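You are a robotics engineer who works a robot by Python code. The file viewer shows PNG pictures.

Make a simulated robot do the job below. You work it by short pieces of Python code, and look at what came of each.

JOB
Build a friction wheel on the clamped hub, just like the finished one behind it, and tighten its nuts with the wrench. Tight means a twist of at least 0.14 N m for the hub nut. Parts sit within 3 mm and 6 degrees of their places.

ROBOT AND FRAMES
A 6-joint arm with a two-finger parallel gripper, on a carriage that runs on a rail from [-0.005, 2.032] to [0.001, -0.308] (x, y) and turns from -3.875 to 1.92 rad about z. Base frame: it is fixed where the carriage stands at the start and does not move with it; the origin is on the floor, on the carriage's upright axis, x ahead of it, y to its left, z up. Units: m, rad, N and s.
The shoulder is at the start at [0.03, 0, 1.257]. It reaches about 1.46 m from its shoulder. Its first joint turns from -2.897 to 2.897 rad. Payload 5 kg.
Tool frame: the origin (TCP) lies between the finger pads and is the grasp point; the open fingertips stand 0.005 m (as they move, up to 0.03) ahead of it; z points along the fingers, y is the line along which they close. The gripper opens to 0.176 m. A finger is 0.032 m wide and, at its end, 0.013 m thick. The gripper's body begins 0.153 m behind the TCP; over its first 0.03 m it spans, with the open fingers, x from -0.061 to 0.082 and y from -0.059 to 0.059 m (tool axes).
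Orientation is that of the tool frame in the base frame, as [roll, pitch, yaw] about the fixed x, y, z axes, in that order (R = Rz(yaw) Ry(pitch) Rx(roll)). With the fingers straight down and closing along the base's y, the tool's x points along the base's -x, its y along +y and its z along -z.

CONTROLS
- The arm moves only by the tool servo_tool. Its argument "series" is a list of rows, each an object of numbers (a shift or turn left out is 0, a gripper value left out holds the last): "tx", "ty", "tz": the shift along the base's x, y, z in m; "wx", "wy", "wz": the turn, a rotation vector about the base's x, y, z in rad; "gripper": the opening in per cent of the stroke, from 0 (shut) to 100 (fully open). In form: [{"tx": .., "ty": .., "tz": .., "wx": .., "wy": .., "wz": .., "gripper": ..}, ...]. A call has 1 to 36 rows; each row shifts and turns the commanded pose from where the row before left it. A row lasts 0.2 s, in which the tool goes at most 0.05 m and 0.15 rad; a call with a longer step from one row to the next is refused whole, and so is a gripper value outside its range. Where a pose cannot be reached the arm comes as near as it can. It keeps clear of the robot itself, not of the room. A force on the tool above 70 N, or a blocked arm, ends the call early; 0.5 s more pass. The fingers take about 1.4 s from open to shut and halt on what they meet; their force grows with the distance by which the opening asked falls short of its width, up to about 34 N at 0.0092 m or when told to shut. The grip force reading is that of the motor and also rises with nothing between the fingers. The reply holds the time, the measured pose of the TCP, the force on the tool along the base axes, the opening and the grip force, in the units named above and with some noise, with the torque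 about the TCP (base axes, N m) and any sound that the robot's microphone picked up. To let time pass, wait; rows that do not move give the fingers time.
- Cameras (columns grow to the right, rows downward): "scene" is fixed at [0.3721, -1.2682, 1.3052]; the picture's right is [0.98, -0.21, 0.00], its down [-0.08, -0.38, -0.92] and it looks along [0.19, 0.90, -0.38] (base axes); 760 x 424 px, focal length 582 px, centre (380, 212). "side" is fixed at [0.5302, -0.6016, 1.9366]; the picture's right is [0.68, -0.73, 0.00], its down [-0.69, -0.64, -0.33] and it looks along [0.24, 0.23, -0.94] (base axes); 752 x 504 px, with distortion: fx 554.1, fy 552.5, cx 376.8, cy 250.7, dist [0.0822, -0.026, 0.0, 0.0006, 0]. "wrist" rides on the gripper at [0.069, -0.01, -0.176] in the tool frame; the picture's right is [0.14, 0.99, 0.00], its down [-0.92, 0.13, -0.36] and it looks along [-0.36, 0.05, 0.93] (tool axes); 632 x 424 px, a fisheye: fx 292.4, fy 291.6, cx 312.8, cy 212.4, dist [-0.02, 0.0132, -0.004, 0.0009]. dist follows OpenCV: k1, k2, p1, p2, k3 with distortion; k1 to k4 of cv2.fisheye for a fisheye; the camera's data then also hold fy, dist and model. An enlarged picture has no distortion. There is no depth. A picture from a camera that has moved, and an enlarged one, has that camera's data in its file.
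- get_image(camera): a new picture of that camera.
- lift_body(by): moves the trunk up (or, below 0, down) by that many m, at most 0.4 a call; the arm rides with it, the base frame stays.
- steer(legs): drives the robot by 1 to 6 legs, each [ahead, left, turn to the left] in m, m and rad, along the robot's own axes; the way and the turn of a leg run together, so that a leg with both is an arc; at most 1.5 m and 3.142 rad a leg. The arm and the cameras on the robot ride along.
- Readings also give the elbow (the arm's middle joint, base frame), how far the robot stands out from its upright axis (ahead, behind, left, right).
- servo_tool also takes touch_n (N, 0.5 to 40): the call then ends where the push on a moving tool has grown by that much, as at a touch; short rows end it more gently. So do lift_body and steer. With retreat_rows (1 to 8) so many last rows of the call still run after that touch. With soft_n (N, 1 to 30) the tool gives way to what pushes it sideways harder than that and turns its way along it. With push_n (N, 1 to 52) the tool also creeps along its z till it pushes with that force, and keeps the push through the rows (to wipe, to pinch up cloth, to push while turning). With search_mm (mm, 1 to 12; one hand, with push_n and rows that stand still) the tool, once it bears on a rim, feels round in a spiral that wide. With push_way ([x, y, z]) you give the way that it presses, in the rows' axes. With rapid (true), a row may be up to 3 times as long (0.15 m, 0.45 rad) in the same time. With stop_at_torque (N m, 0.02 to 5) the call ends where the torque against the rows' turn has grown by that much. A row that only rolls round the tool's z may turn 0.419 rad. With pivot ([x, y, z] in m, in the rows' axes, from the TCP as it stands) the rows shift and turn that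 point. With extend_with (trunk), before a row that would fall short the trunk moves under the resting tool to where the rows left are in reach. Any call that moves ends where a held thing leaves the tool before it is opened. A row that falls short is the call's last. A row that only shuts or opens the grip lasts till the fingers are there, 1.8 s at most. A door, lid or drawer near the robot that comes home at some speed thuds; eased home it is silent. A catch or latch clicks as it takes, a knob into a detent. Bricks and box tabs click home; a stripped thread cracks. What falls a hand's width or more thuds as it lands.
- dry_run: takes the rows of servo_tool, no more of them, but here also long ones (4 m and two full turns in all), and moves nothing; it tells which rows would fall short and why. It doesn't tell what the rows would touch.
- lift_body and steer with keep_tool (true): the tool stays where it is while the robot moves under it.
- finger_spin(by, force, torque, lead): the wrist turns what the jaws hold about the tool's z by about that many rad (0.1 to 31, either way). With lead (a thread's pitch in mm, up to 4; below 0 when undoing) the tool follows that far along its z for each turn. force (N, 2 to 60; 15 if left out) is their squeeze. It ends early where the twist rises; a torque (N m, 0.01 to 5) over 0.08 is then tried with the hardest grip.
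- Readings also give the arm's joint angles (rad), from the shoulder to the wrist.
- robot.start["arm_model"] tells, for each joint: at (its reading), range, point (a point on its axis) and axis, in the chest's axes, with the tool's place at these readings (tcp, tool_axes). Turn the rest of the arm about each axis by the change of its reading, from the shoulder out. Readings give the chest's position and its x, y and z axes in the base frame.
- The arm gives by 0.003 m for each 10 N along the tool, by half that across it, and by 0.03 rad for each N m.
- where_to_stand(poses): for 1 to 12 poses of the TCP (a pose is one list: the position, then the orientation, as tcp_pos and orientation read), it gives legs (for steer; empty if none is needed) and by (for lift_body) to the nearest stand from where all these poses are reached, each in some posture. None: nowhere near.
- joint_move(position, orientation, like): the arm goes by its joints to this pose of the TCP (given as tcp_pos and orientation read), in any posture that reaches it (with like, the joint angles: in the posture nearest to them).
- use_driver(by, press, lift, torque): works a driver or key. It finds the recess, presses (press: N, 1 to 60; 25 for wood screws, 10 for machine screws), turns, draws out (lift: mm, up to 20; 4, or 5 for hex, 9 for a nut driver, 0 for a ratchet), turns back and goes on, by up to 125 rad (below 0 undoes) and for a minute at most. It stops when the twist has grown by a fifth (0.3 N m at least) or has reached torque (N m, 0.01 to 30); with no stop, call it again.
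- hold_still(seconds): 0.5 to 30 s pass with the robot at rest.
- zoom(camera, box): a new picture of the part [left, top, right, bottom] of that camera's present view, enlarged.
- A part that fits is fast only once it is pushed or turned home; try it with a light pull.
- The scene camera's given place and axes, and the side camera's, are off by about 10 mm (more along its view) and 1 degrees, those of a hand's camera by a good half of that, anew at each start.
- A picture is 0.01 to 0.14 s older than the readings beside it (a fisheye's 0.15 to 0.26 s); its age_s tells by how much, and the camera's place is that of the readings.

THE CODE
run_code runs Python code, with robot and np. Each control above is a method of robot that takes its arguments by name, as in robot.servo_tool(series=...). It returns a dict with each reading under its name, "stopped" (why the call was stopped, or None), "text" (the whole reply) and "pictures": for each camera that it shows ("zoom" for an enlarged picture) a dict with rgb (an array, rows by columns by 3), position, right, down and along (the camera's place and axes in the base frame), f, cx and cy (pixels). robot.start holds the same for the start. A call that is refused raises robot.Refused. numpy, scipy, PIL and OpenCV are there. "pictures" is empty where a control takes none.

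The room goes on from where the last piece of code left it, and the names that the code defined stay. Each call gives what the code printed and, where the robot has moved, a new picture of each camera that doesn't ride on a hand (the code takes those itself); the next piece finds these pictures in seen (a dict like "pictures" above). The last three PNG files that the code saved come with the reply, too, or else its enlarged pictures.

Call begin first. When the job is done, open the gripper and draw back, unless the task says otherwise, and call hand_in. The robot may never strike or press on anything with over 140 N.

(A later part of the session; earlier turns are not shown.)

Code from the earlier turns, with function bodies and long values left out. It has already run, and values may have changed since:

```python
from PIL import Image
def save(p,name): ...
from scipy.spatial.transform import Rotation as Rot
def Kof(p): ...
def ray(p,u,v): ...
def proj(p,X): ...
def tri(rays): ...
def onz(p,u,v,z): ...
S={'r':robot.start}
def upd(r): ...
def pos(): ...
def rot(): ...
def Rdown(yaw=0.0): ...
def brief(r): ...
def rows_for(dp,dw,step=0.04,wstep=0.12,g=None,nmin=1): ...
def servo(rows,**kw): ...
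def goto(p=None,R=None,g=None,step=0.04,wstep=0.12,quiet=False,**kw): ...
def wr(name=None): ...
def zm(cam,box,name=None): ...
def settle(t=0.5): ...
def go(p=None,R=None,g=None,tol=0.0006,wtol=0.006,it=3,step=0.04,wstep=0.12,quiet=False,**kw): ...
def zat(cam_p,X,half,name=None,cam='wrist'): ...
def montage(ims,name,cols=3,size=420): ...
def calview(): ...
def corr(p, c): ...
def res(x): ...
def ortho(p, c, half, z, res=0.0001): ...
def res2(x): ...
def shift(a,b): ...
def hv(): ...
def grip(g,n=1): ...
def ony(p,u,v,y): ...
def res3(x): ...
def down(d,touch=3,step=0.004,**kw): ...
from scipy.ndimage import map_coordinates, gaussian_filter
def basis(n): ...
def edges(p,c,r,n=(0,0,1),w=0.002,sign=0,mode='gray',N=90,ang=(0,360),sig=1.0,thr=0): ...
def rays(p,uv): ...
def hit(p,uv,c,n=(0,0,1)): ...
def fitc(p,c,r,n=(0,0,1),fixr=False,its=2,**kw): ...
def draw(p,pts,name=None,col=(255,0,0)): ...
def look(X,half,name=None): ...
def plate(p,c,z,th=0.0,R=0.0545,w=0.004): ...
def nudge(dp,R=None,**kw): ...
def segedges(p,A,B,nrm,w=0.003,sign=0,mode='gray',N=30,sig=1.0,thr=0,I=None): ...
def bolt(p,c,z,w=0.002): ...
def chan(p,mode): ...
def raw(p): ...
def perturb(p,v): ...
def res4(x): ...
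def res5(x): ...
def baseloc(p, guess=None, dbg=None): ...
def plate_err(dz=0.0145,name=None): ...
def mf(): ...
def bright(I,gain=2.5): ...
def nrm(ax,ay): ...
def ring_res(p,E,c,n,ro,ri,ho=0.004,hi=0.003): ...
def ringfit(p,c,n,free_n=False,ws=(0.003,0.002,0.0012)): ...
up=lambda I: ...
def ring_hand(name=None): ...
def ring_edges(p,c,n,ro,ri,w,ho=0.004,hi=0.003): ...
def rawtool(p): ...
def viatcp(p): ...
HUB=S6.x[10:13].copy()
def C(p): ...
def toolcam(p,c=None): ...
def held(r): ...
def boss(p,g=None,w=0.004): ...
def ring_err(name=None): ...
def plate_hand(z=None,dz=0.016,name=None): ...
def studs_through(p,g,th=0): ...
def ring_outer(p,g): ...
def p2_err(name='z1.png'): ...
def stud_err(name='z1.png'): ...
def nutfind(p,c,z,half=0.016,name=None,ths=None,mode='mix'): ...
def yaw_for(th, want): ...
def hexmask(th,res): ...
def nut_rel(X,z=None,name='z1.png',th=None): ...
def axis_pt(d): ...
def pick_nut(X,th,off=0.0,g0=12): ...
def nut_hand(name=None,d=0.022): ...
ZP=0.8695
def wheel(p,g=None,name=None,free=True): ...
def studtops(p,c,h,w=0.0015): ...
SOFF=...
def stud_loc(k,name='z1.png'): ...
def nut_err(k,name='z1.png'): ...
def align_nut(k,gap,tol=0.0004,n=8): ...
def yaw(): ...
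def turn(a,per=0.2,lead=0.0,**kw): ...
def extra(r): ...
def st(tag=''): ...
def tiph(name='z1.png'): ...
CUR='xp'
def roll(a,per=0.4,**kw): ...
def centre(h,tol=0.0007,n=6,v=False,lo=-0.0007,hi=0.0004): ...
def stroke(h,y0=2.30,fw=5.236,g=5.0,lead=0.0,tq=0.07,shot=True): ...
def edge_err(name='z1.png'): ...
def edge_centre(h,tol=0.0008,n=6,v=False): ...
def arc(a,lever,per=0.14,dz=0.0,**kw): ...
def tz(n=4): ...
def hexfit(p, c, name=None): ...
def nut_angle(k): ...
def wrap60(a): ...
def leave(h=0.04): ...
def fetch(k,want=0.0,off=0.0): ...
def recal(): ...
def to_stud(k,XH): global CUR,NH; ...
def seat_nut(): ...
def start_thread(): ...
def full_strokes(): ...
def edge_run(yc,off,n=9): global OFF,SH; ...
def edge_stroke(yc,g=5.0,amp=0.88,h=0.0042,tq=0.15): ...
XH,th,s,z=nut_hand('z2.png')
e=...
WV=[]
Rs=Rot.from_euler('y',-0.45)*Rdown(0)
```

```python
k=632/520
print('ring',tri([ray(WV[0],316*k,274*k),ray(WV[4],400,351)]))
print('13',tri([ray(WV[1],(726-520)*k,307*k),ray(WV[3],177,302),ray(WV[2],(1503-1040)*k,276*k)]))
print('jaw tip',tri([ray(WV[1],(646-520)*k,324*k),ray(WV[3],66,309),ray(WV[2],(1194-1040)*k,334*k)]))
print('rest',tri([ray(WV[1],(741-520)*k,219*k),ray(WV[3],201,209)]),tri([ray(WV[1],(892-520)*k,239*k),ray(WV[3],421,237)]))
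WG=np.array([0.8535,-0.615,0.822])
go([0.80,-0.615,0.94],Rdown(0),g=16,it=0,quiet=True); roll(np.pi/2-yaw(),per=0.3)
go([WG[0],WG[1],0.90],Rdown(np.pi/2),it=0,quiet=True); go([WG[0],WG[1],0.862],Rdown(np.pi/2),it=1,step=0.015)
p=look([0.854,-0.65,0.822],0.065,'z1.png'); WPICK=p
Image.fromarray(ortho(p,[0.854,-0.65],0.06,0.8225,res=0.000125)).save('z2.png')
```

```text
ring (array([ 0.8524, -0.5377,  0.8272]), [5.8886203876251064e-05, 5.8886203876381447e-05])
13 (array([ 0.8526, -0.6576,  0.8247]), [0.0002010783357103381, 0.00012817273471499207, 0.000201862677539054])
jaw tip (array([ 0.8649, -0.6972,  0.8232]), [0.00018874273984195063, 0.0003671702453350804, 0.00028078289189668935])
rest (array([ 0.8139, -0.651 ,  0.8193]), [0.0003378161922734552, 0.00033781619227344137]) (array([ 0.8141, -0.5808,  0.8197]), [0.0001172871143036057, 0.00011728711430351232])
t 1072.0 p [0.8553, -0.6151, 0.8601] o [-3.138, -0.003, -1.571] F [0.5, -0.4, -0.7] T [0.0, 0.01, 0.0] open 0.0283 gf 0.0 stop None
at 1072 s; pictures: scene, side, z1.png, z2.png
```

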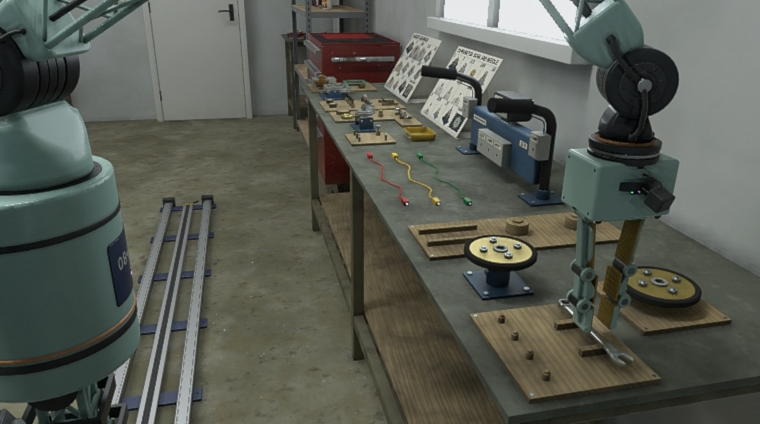

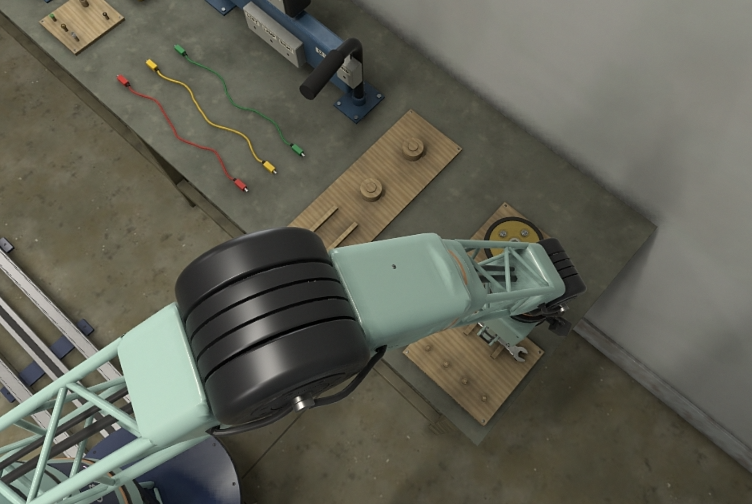

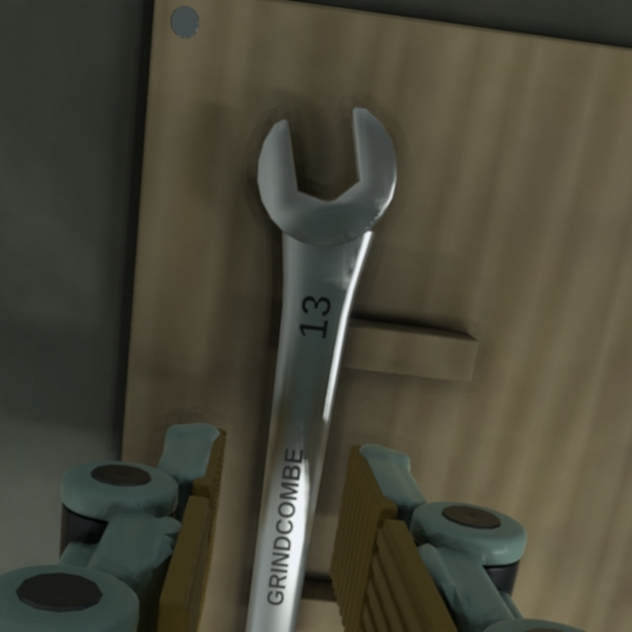

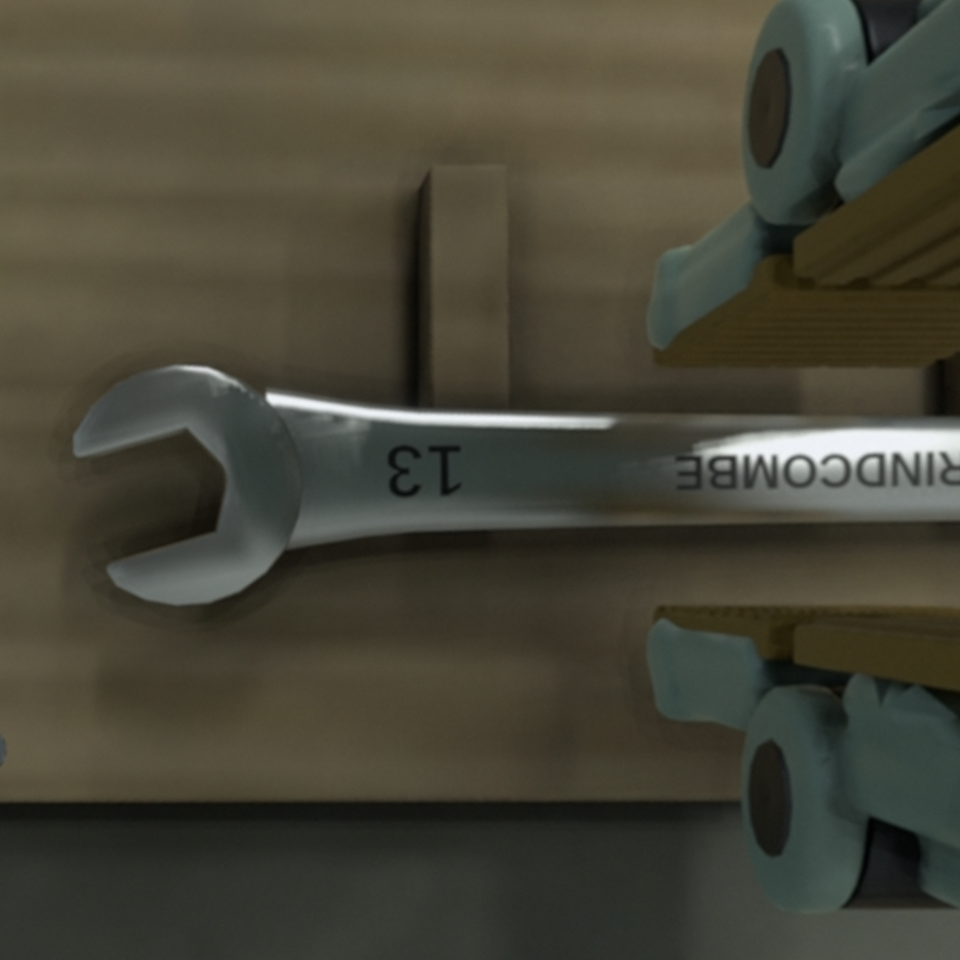

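```python
def handle_x(z=0.8225):
    p=look([0.853,-0.635,z],0.04); O=ortho(p,[0.853,-0.628],0.011,z); Y=gaussian_filter(chan({'rgb':O},'yel'),1)
    prof=(Y[:,60:160]<30).mean(1); idx=np.where(prof>0.5)[0]; return 0.853+((idx.min()+idx.max())/2-109.5)*1e-4,(idx.max()-idx.min())*1e-4,p
nudge([-0.0027,-0.003,0])
servo(rows_for(np.array([0,0,0.844-pos()[2]]),np.zeros(3),step=0.003),touch_n=3); settle(); st()
for i in range(4):
    x,w,p=handle_x(); e=x-axis_pt(0.022)[0]; print(e*1e3,w*1e3,pos())
    if abs(e)<0.0008 or abs(e)>0.005: break
    servo([dict(tx=e*0.7,tz=(0.8437-pos()[2])*0.5)]); settle()
save(p,'z1.png')
if abs(e)<0.0012:
    grip(10); grip(0); settle(); st('grip'); WPOSE=(pos(),rot())
    r=servo([dict(tz=0.002)]*4); settle(); st('lift'); zm('wrist',[230,50,430,250],'z2.png'); zm('scene',[540,285,660,375],'z3.png')
```

```text
t 1075.1 yaw 1.57 [ 0.8523 -0.6171  0.8434] F [-0.03, -0.18, -0.12] T [0.04, 0.01, 0.01] op 0.0283 gf 0.1 []
-1.2290247649848762 8.8 [ 0.8523 -0.6171  0.8434]
-0.5790247649849478 8.700000000000001 [ 0.8494 -0.6169  0.8446]
grip t 1077.8 yaw 1.57 [ 0.8493 -0.6168  0.8445] F [0.17, -0.17, -0.02] T [-0.01, 0.03, -0.02] op 0.0136 gf 33.5 []
lift t 1079.5 yaw 1.57 [ 0.8522 -0.6169  0.8521] F [-0.22, 0.06, -0.78] T [-0.02, -0.01, -0.02] op 0.0136 gf 33.6 []
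at 1079 s; pictures: scene, side, z1.png, z2.png, z3.png
```

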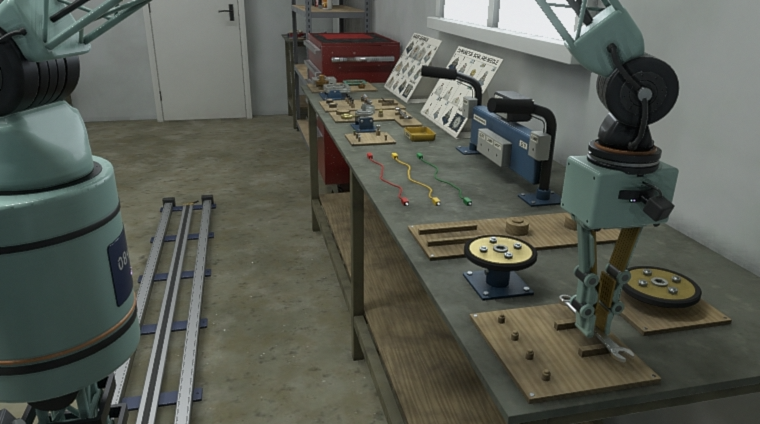

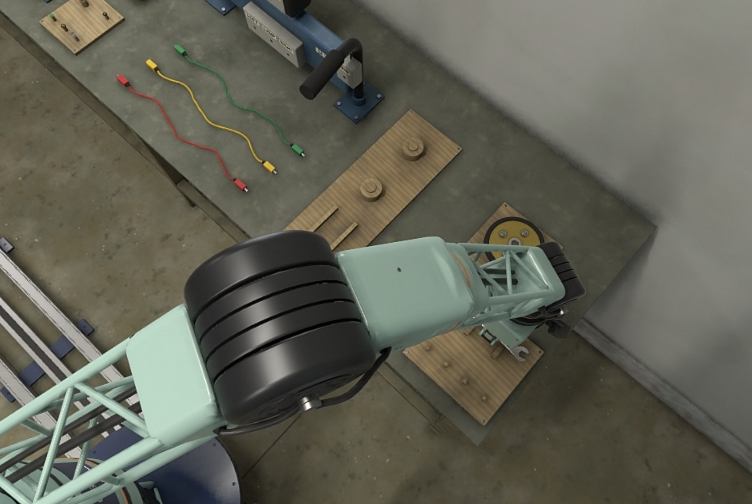

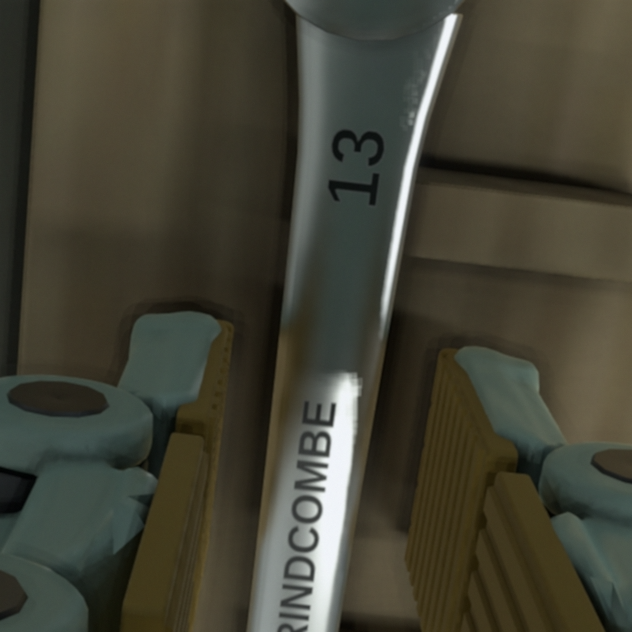

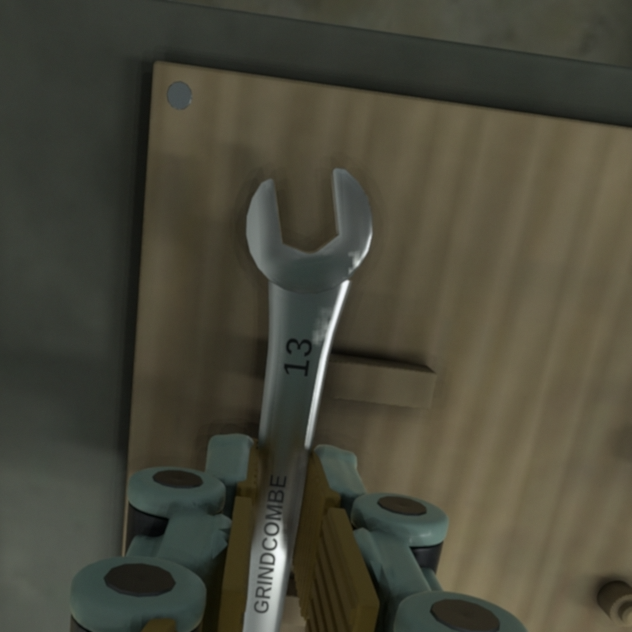

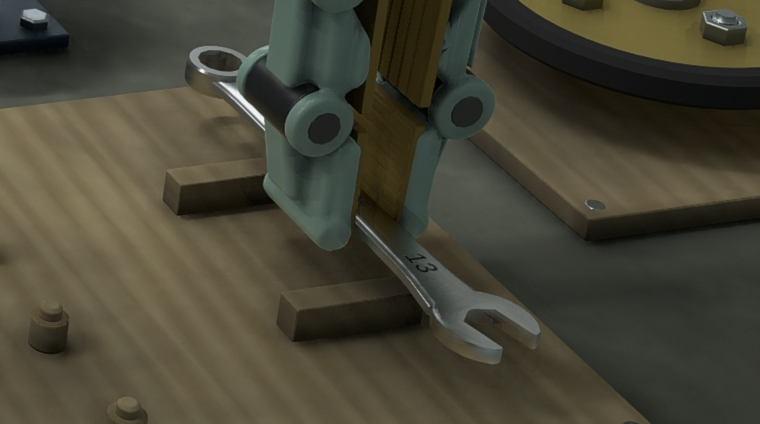

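```python
held(goto(pos()+[0,0,0.08],step=0.015,quiet=True))
held(go([0.90,-0.50,0.935],Rdown(np.pi/2),it=0,step=0.03,quiet=True))
held(go([0.95,-0.416,0.925],Rdown(0),it=0,step=0.02,wstep=0.1,quiet=True))
JBOX=[295,75,365,145]
z=zm('wrist',JBOX); q=toolcam(z); JZ=z
O=ortho(q,[0.072,0],0.02,0.0195,res=0.00005); Image.fromarray(O).save('z1.png')
p=look([0.79,-0.416,0.87],0.07,'z2.png'); c,uv,qq=wheel(p); print(c,len(uv))
ANG={};ims=[]
for k in SOFF:
    X,a,s,D=nut_angle(k); ANG[k]=a; ims.append(D); print(k,X-c,np.degrees(a),s)
montage(ims,'m.png',cols=4,size=300)
```

```text
[ 0.7892 -0.4142  0.8677] 118
xp [ 0.0325 -0.0001  0.007 ] -17.0 0.9957838654518127
yp [0.0003 0.0321 0.007 ] -27.0 0.995627224445343
Traceback (most recent call last):
  File "code88", line 11, in <module>
    X,a,s,D=nut_angle(k); ANG[k]=a; ims.append(D); print(k,X-c,np.degrees(a),s)
            ~~~~~~~~~^^^
  File "code70", line 16, in nut_angle
    w=C(wr()); s_,n=stud_loc(k,None); c=s_-[0,0,0.0025]; p=C(zat(w,c,0.02)); return hexfit(p,c)
                                                             ~~~^^^^^^^^^^
  File "code8", line 21, in zat
    return zm(cam,b,name)
  File "code5", line 35, in zm
    p=robot.zoom(camera=cam,box=[int(round(b)) for b in box])['pictures']['zoom']
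      ~~~~~~~~~~^^^^^^^^^^^^^^^^^^^^^^^^^^^^^^^^^^^^^^^^^^^^^
Refused: -12 is not a number from 0 to 424
at 1087 s; pictures: scene, side, z1.png, z2.png
```

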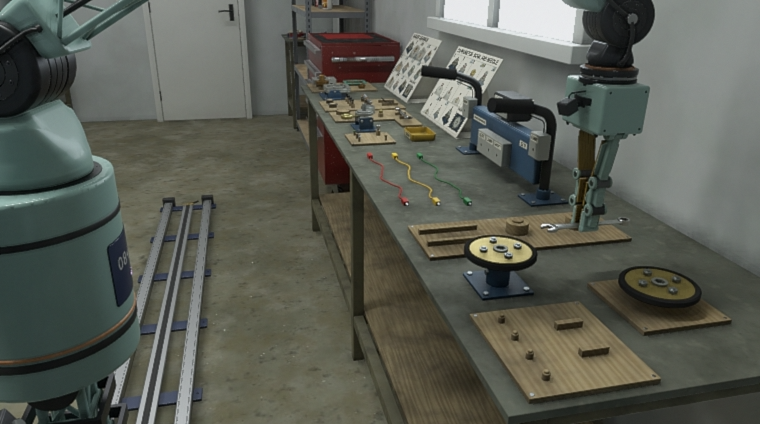

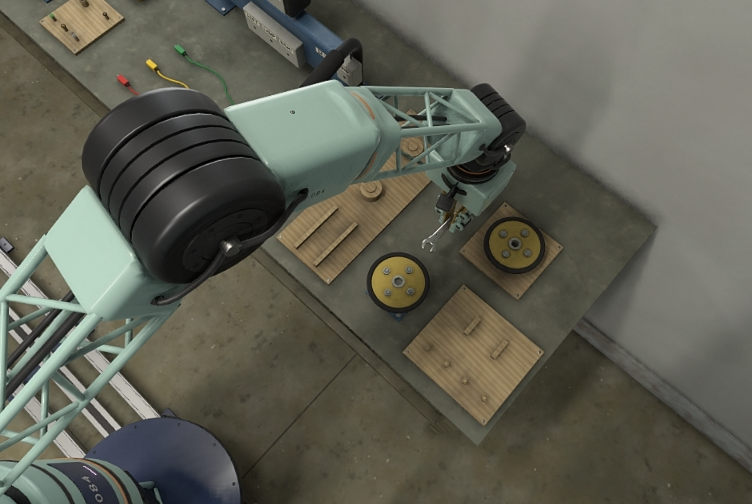

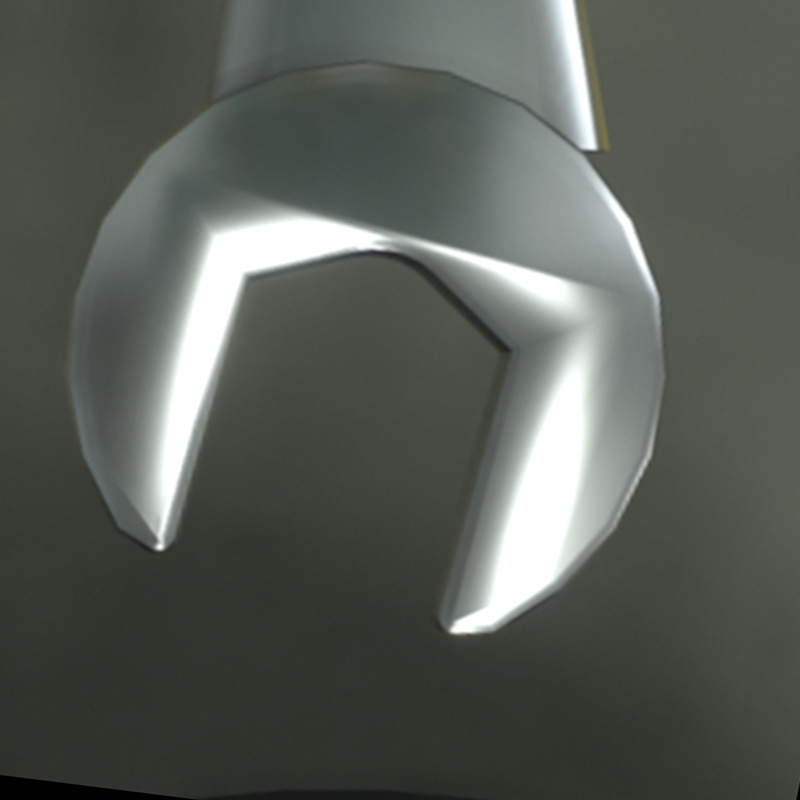

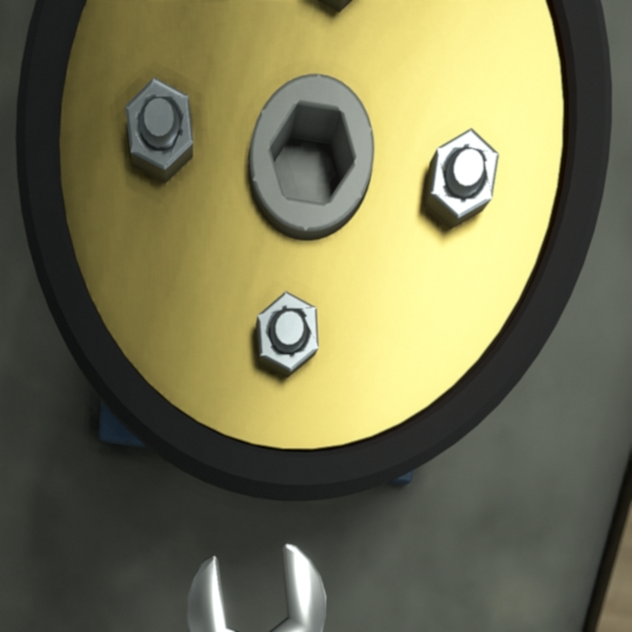

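```python
JC=np.array([0.0715,-0.0021,0.0255]); JA=np.radians(14.8); JD=np.array([np.cos(JA),-np.sin(JA),0]); JN=np.array([np.sin(JA),np.cos(JA),0])
YC={'xp':0.0,'yp':np.pi/2,'ym':-np.pi/2,'xm':-2.3}
def jaw_yaw(a,want):
    y=a+np.pi/2-np.pi-JA; return y+np.round((want-y)/(np.pi/3))*np.pi/3
def jaw_err(name='z1.png'):
    # (nut's distance ahead of its seat in the jaw, sideways offset, height of jaw's underside over the plate)
    s_,n=stud_loc(CUR,name); e=s_-[0,0,0.0095]-(pos()+rot().apply(JC)); d=rot().apply(JD); m=rot().apply(JN); d[2]=m[2]=0
    return np.array([e@d,e@m,-e[2]]),d,m
def jaw_move(da,dl,dz,d,m,**kw):
    v=d*da+m*dl+[0,0,dz]; r=servo(rows_for(v,np.zeros(3),step=0.003),**kw); settle(); return r
def jaw_hover(k,want,back=0.021,h=0.014):
    global CUR; CUR=k
    y=jaw_yaw(ANG[k],want); R=Rdown(y); N=np.r_[HUB[:2],ZP]+SOFF[k]; T=N-R.apply(JD)*back-R.apply(JC)+[0,0,h]
    return y,R,T
def jaw_refine(want):
    X,a,s,D=nut_angle(CUR); ANG[CUR]=a; y=jaw_yaw(a,want); dy=y-yaw(); print('nut angle %.1f score %.2f dyaw %.1f'%(np.degrees(a),s,np.degrees(dy)))
    if abs(dy)>0.008: arc(dy,rot().apply(JC)); settle()
y,R,T=jaw_hover('xp',0.2); print(np.degrees(y),T)
held(go(T+[0,0,0.01],R,it=0,step=0.02,quiet=True)); held(go(T,R,it=1,step=0.005))
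jaw_refine(y); e,d,m=jaw_err(); print(e*1e3)
jaw_move(e[0]-0.021,e[1],0.006-e[2],d,m,touch_n=3); e,d,m=jaw_err(); print(e*1e3)
r=servo([dict(tz=-0.001)]*8,touch_n=1.5); settle(); st(); e,d,m=jaw_err(); print(e*1e3)
zm('scene',[480,215,590,290],'z2.png')
```

```text
-1.8000000000000154 [ 0.9144 -0.4119  0.909 ]
t 1091.0 p [0.915, -0.4141, 0.9091] o [3.139, -0.001, 3.11] F [-1.2, 0.2, 0.2] T [-0.01, 0.02, 0.01] open 0.0136 gf 33.5 stop None 
nut angle -17.0 score 1.00 dyaw 0.0
[21.7044  1.8599 15.0646]
[21.0233 -0.1458  6.0417]
 t 1095.0 yaw -0.03 [ 0.9133 -0.4104  0.8941] F [0.32, 0.09, -0.07] T [-0.01, 0.02, -0.02] op 0.0136 gf 34.2 []
[21.132  -0.3381  0.7624]
at 1095 s; pictures: scene, side, z1.png, z2.png
```

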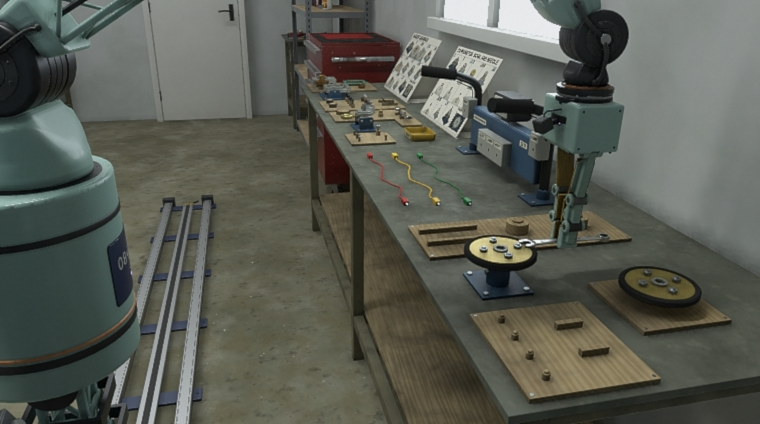

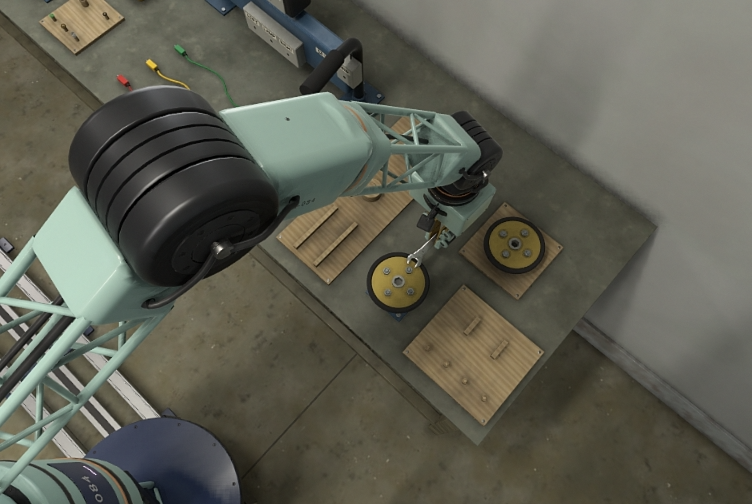

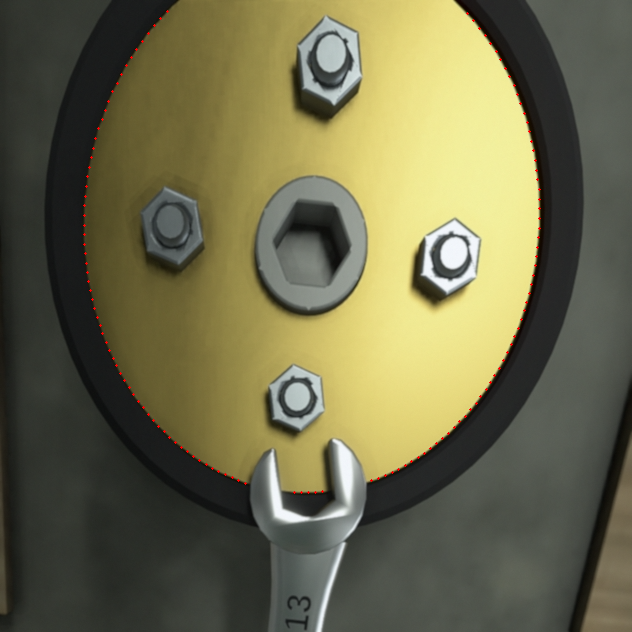

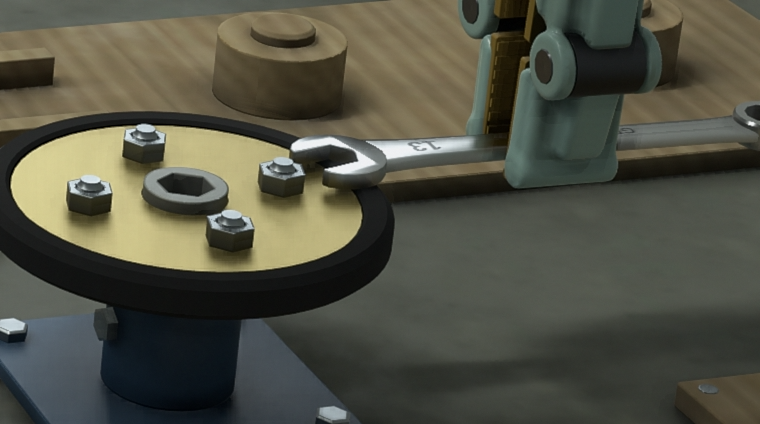

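```python
for i in range(6):
    r=servo([dict(tz=-0.001)],touch_n=1.5); r2=settle(); e,d,m=jaw_err(); print(bool(r['stopped']),e*1e3,pos(),r2['mean force'],r2['ft_torque'])
    if r['stopped'] or r2['mean force'][2]>0.5: break
zm('scene',[500,232,560,267],'z2.png')
z=zm('wrist',JBOX); Image.fromarray(ortho(toolcam(z),[0.072,0],0.02,0.0195,res=0.00005)).save('z1.png')
```

```text
True [21.0637 -0.3424  0.6701] [ 0.9132 -0.4104  0.894 ] [-0.57, 0.02, 0.32] [0.01, 0.06, -0.01]
at 1097 s; pictures: scene, side, z2.png, z1.png
```

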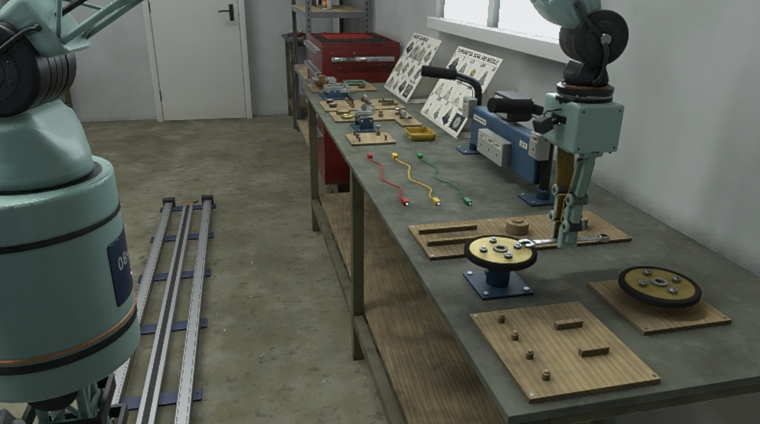

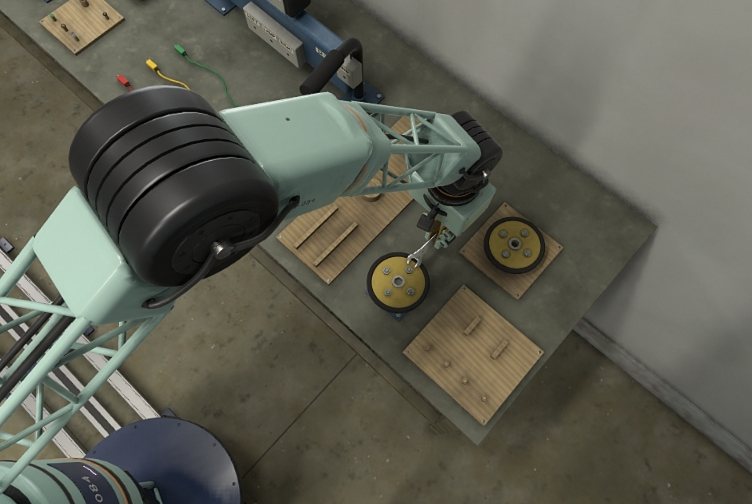

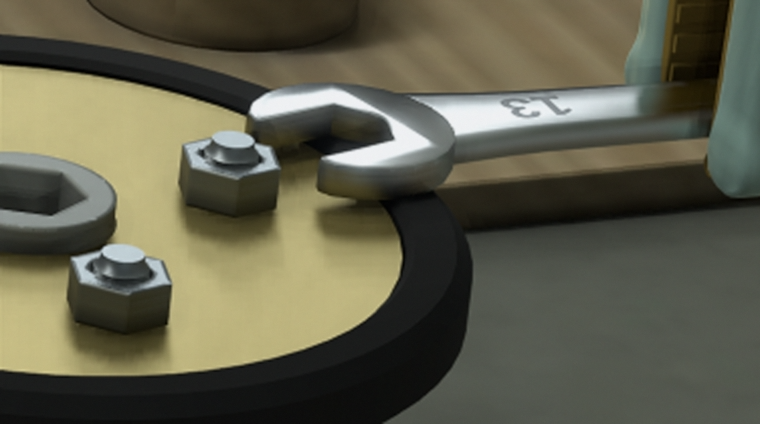

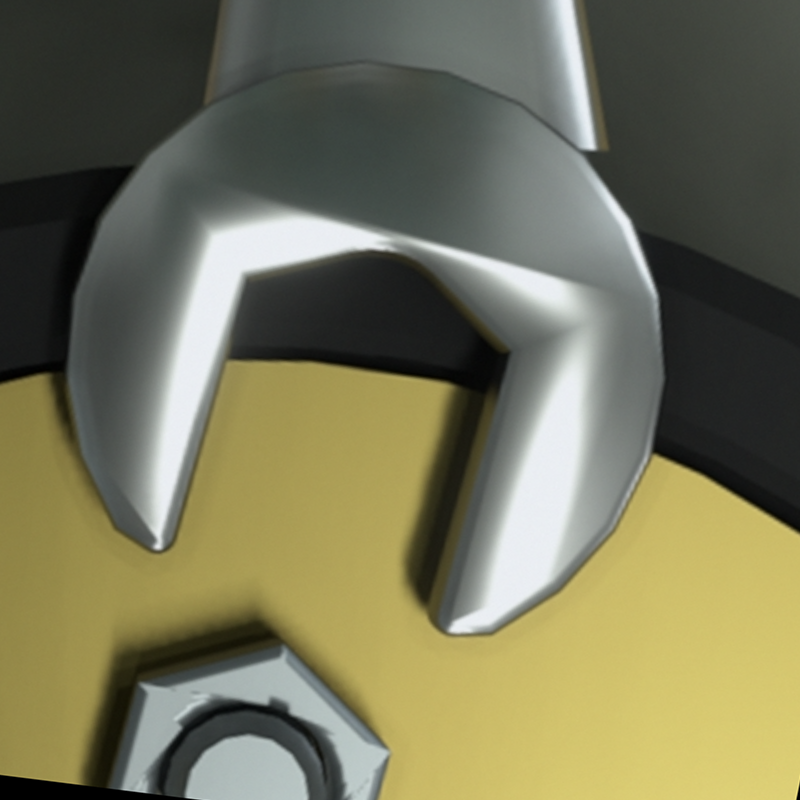

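```python
HJ=0.0014
def jaw_in(n=22):
    for i in range(n):
        e,d,m=jaw_err(); F=np.array(S['r'].get('mean force',S['r']['ft_force'])); fa=-F@d; fl=F@m
        print('  ',(e*1e3).round(2),'Fa %.1f Fl %.1f Fz %.1f'%(fa,fl,F[2]))
        if e[0]<0.0012: return True
        if fa>5:
            jaw_move(-0.002,e[1]*0.7,0,d,m); continue
        dz=(HJ-e[2])*0.6 if abs(HJ-e[2])>0.0004 else 0
        if e[0]>0.0165: da=min(0.004,e[0]-0.0152); dl=e[1]*0.6
        elif e[0]>0.013 and (abs(e[1])>0.00045 or abs(HJ-e[2])>0.001): da=0.0; dl=e[1]*0.6
        else: da=min(0.002,(e[0]-0.0005)*0.8); dl=e[1]*0.4+np.clip(fl*0.0002,-0.0006,0.0006)*(abs(fl)>1)
        jaw_move(da,dl,dz,d,m)
    return False
ok=jaw_in(); print(ok)
zm('scene',[490,232,550,267],'z2.png'); z=zm('wrist',JBOX); Image.fromarray(ortho(toolcam(z),[0.072,0],0.02,0.0195,res=0.00005)).save('z1.png')
```

```text
[21.06 -0.34  0.66] Fa -0.6 Fl 0.1 Fz 0.3
   [17.31  0.46  1.19] Fa 0.2 Fl -0.4 Fz -0.8
   [15.62 -0.49  1.14] Fa -0.3 Fl 0.6 Fz -1.3
   [15.55 -0.53  1.68] Fa 0.2 Fl 0.3 Fz -0.7
   [16.47 -0.1   1.5 ] Fa -0.3 Fl -0.4 Fz -0.4
   [14.27 -0.11  1.34] Fa -0.2 Fl 0.6 Fz -0.3
   [11.93  0.02  1.92] Fa -0.1 Fl 1.0 Fz -0.8
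   [10.66 -0.03  1.58] Fa 0.5 Fl 1.9 Fz -0.4
   [7.39 0.02 1.49] Fa 0.1 Fl 0.1 Fz -0.8
   [5.24 0.02 1.12] Fa 0.3 Fl 0.3 Fz -0.5
   [3.95 0.06 0.78] Fa -0.3 Fl 1.2 Fz -0.8
   [ 2.07 -0.28  1.52] Fa 0.2 Fl -0.7 Fz -1.1
   [ 1.14 -0.15  1.3 ] Fa 2.4 Fl -0.2 Fz -0.8
True
at 1109 s; pictures: scene, side, z2.png, z1.png
```

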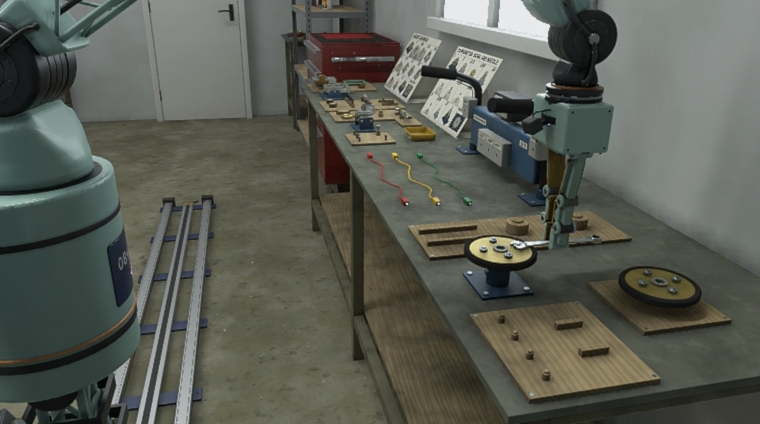

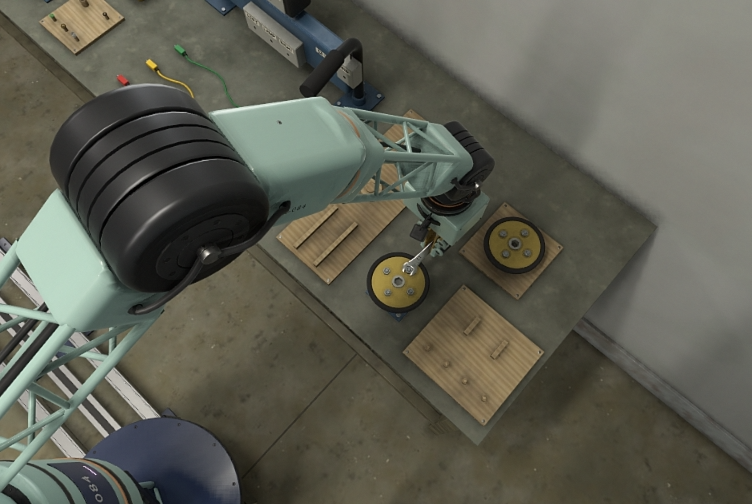

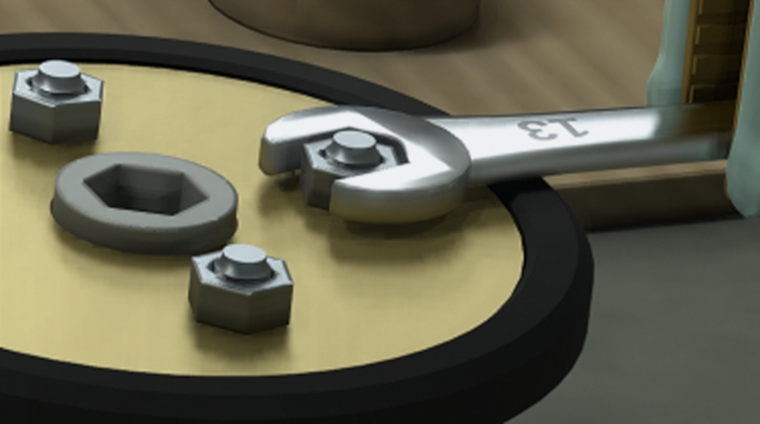

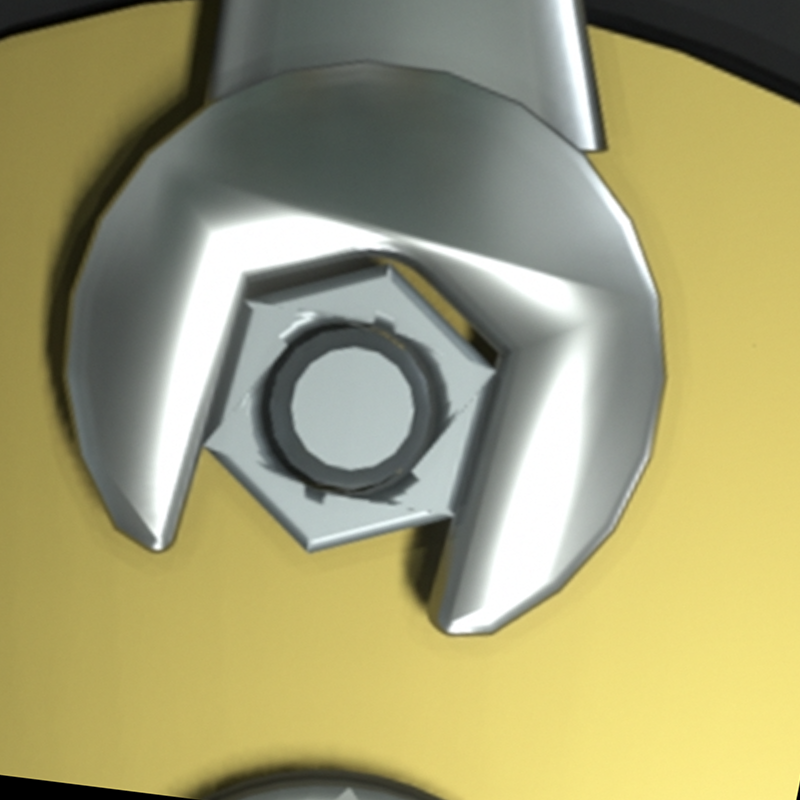

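```python
JP=JC+JD*0.0011
def twist(n=3):
    v=[]
    for i in range(n):
        r=settle(); F=np.array(r['mean force']); v.append(np.r_[r['ft_torque'][2]-np.cross(rot().apply(JP),F)[2],F])
    v=np.array(v); return v[:,0].mean(),v[:,1:].mean(0)
def rel_nut():
    z=zm('wrist',JBOX); q=toolcam(z); O=ortho(q,[0.0725,-0.0024],0.010,0.0225,res=0.00005); return O
def tighten(target=0.24,maxa=0.9,step=0.025,stop=None):
    y0=yaw(); log=[]
    while True:
        T,F=twist(2); d=rot().apply(JD); m=rot().apply(JN); d[2]=m[2]=0
        if T>target*0.8: T,F=twist(6)
        log.append((round(float(np.degrees(y0-yaw())),1),round(float(T),3),round(float(-F@d),1),round(float(F@m),1),round(float(F[2]),1)))
        if T>=target or y0-yaw()>maxa or len(log)>60: break
        s_=step if T<target*0.6 else step*0.6
        sh=m*np.clip((F@m)*0.00012,-0.0005,0.0005)*(abs(F@m)>1.2)+d*np.clip((1.5+F@d)*0.00012,-0.0004,0.0002)
        r=servo([dict(wz=-s_,tx=sh[0],ty=sh[1])],pivot=[float(v) for v in rot().apply(JP)]); ex=extra(r)
        if ex: print(ex); break
    print(log); return T
print(twist(4))
T=tighten(maxa=0.35); print(jaw_err()[0]*1e3,S['r']['opening'])
z=zm('wrist',JBOX); Image.fromarray(ortho(toolcam(z),[0.072,0],0.02,0.0195,res=0.00005)).save('z1.png')
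```

```text
(np.float64(0.0070632253360991765), array([ 3.4275,  0.2925, -0.5875]))
[(0.0, -0.001, 3.4, -0.8, -0.7), (1.1, 0.012, 0.4, -2.2, -1.1), (2.6, 0.029, 2.6, -2.2, -1.2), (4.4, 0.014, 1.2, 0.7, -1.1), (5.9, -0.011, 4.4, 0.9, -1.4), (7.5, 0.027, 4.3, 1.5, -1.3), (8.4, 0.014, 0.6, -0.6, -1.0), (9.8, -0.049, 0.4, -0.1, -1.5), (11.5, -0.005, 0.2, 0.4, -0.5), (13.1, 0.022, 3.2, 0.9, -0.2), (14.2, -0.018, 3.2, 0.8, -0.1), (15.8, 0.012, 0.1, 1.9, -0.5), (16.8, 0.005, 2.6, -0.4, -0.1), (18.4, -0.003, 2.8, 0.4, -0.3), (19.9, 0.021, -0.4, 0.7, -0.7), (21.2, 0.034, 2.5, -0.3, -0.6)]
[ 1.2792 -0.2376  1.0366] 0.0136
at 1135 s; pictures: scene, side, z1.png
```

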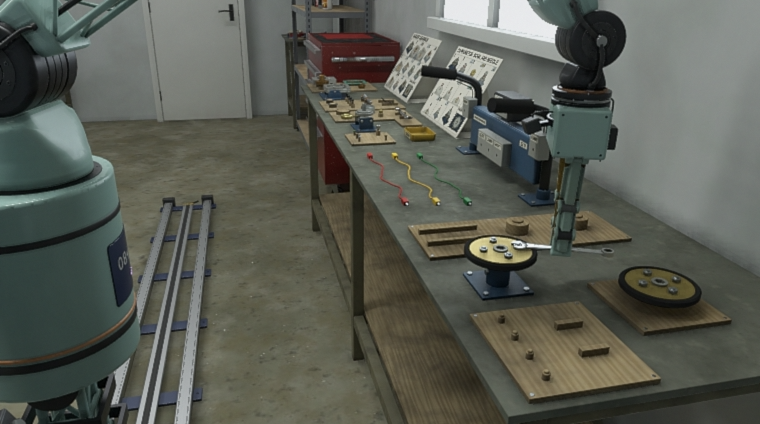

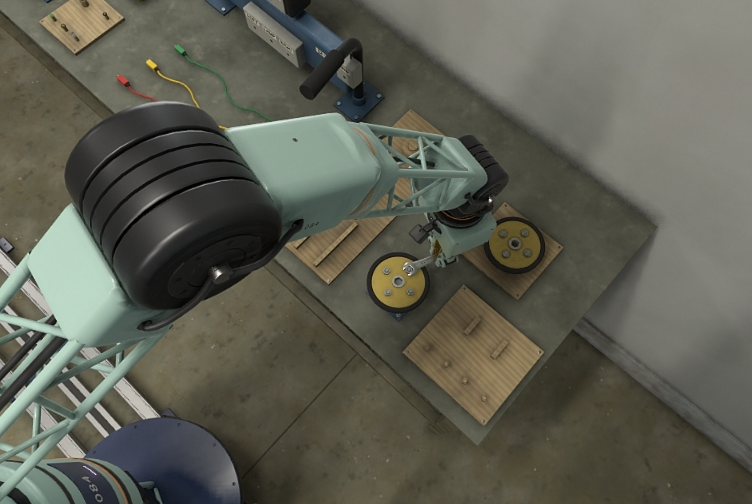

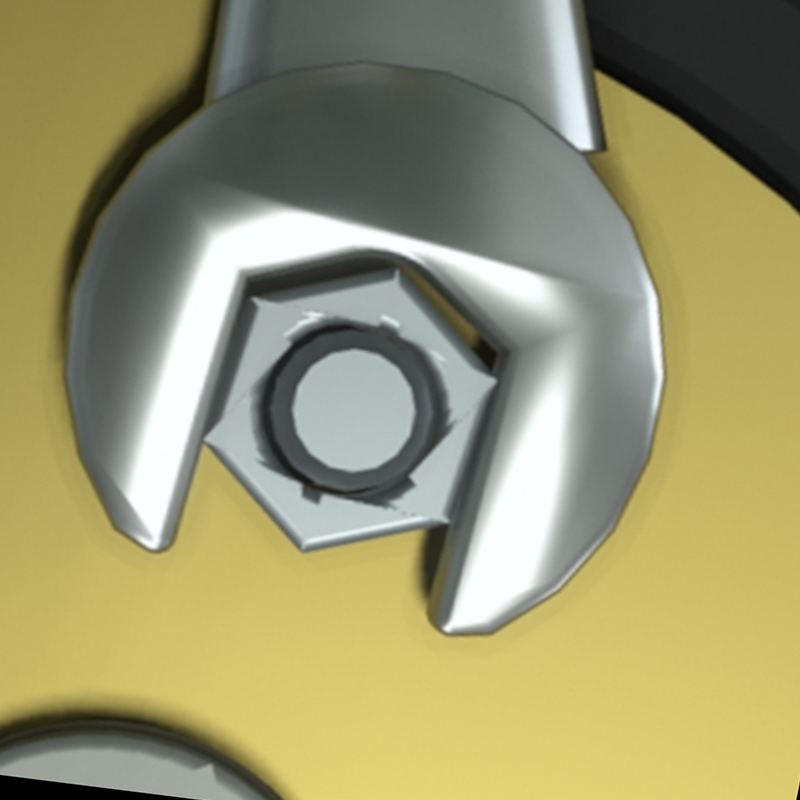

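```python
T=tighten(maxa=1.1+yaw()); print(jaw_err()[0]*1e3,S['r']['opening'],yaw())
z=zm('wrist',JBOX); Image.fromarray(ortho(toolcam(z),[0.072,0],0.02,0.0195,res=0.00005)).save('z1.png'); zm('scene',[480,225,570,285],'z2.png')
```

```text
[(0.0, 0.004, 2.4, -0.8, -0.8), (1.7, -0.023, -0.1, 0.2, -1.1), (3.0, 0.006, 2.0, -0.4, -0.4), (4.5, -0.004, -0.2, 0.3, -0.6), (5.8, -0.005, 1.3, -0.8, -1.3), (6.9, -0.006, 2.3, -2.1, -0.2), (8.2, -0.003, 2.0, -2.2, -0.4), (10.3, -0.032, 2.0, 0.2, -0.3), (11.5, 0.018, 2.8, -0.8, -0.1), (13.1, -0.018, 0.8, 0.4, -1.4), (14.5, 0.012, 3.5, 0.1, -0.7), (15.9, 0.016, 2.3, 1.1, -0.1), (17.1, 0.019, 0.8, -0.3, -0.4), (18.5, 0.024, 1.3, -1.4, -0.4), (20.4, -0.045, 3.2, -0.9, 0.0), (21.7, -0.019, 2.1, 0.2, 0.1), (23.2, 0.017, -0.3, 1.2, -1.7), (24.5, 0.022, 0.9, 0.7, 0.1), (25.7, 0.058, 1.2, 0.6, -0.1), (27.5, 0.007, -0.4, 1.1, -0.2), (28.8, 0.03, 0.5, 0.7, -0.2), (30.2, 0.016, -0.1, 0.6, -2.1), (31.9, 0.053, 0.4, 2.6, -1.8), (33.2, 0.083, 1.0, 3.6, -1.9), (34.5, 0.017, 2.7, 1.7, -2.3), (36.0, 0.04, 2.4, 1.7, -0.3), (37.4, 0.036, 3.1, -0.1, -0.3), (39.0, 0.001, 3.7, 0.4, -0.6), (40.0, 0.059, 1.0, 0.5, -0.2)]
[ 1.356  -0.327   0.7753] 0.0136 -1.1065926535897928
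at 1178 s; pictures: scene, side, z1.png, z2.png
```

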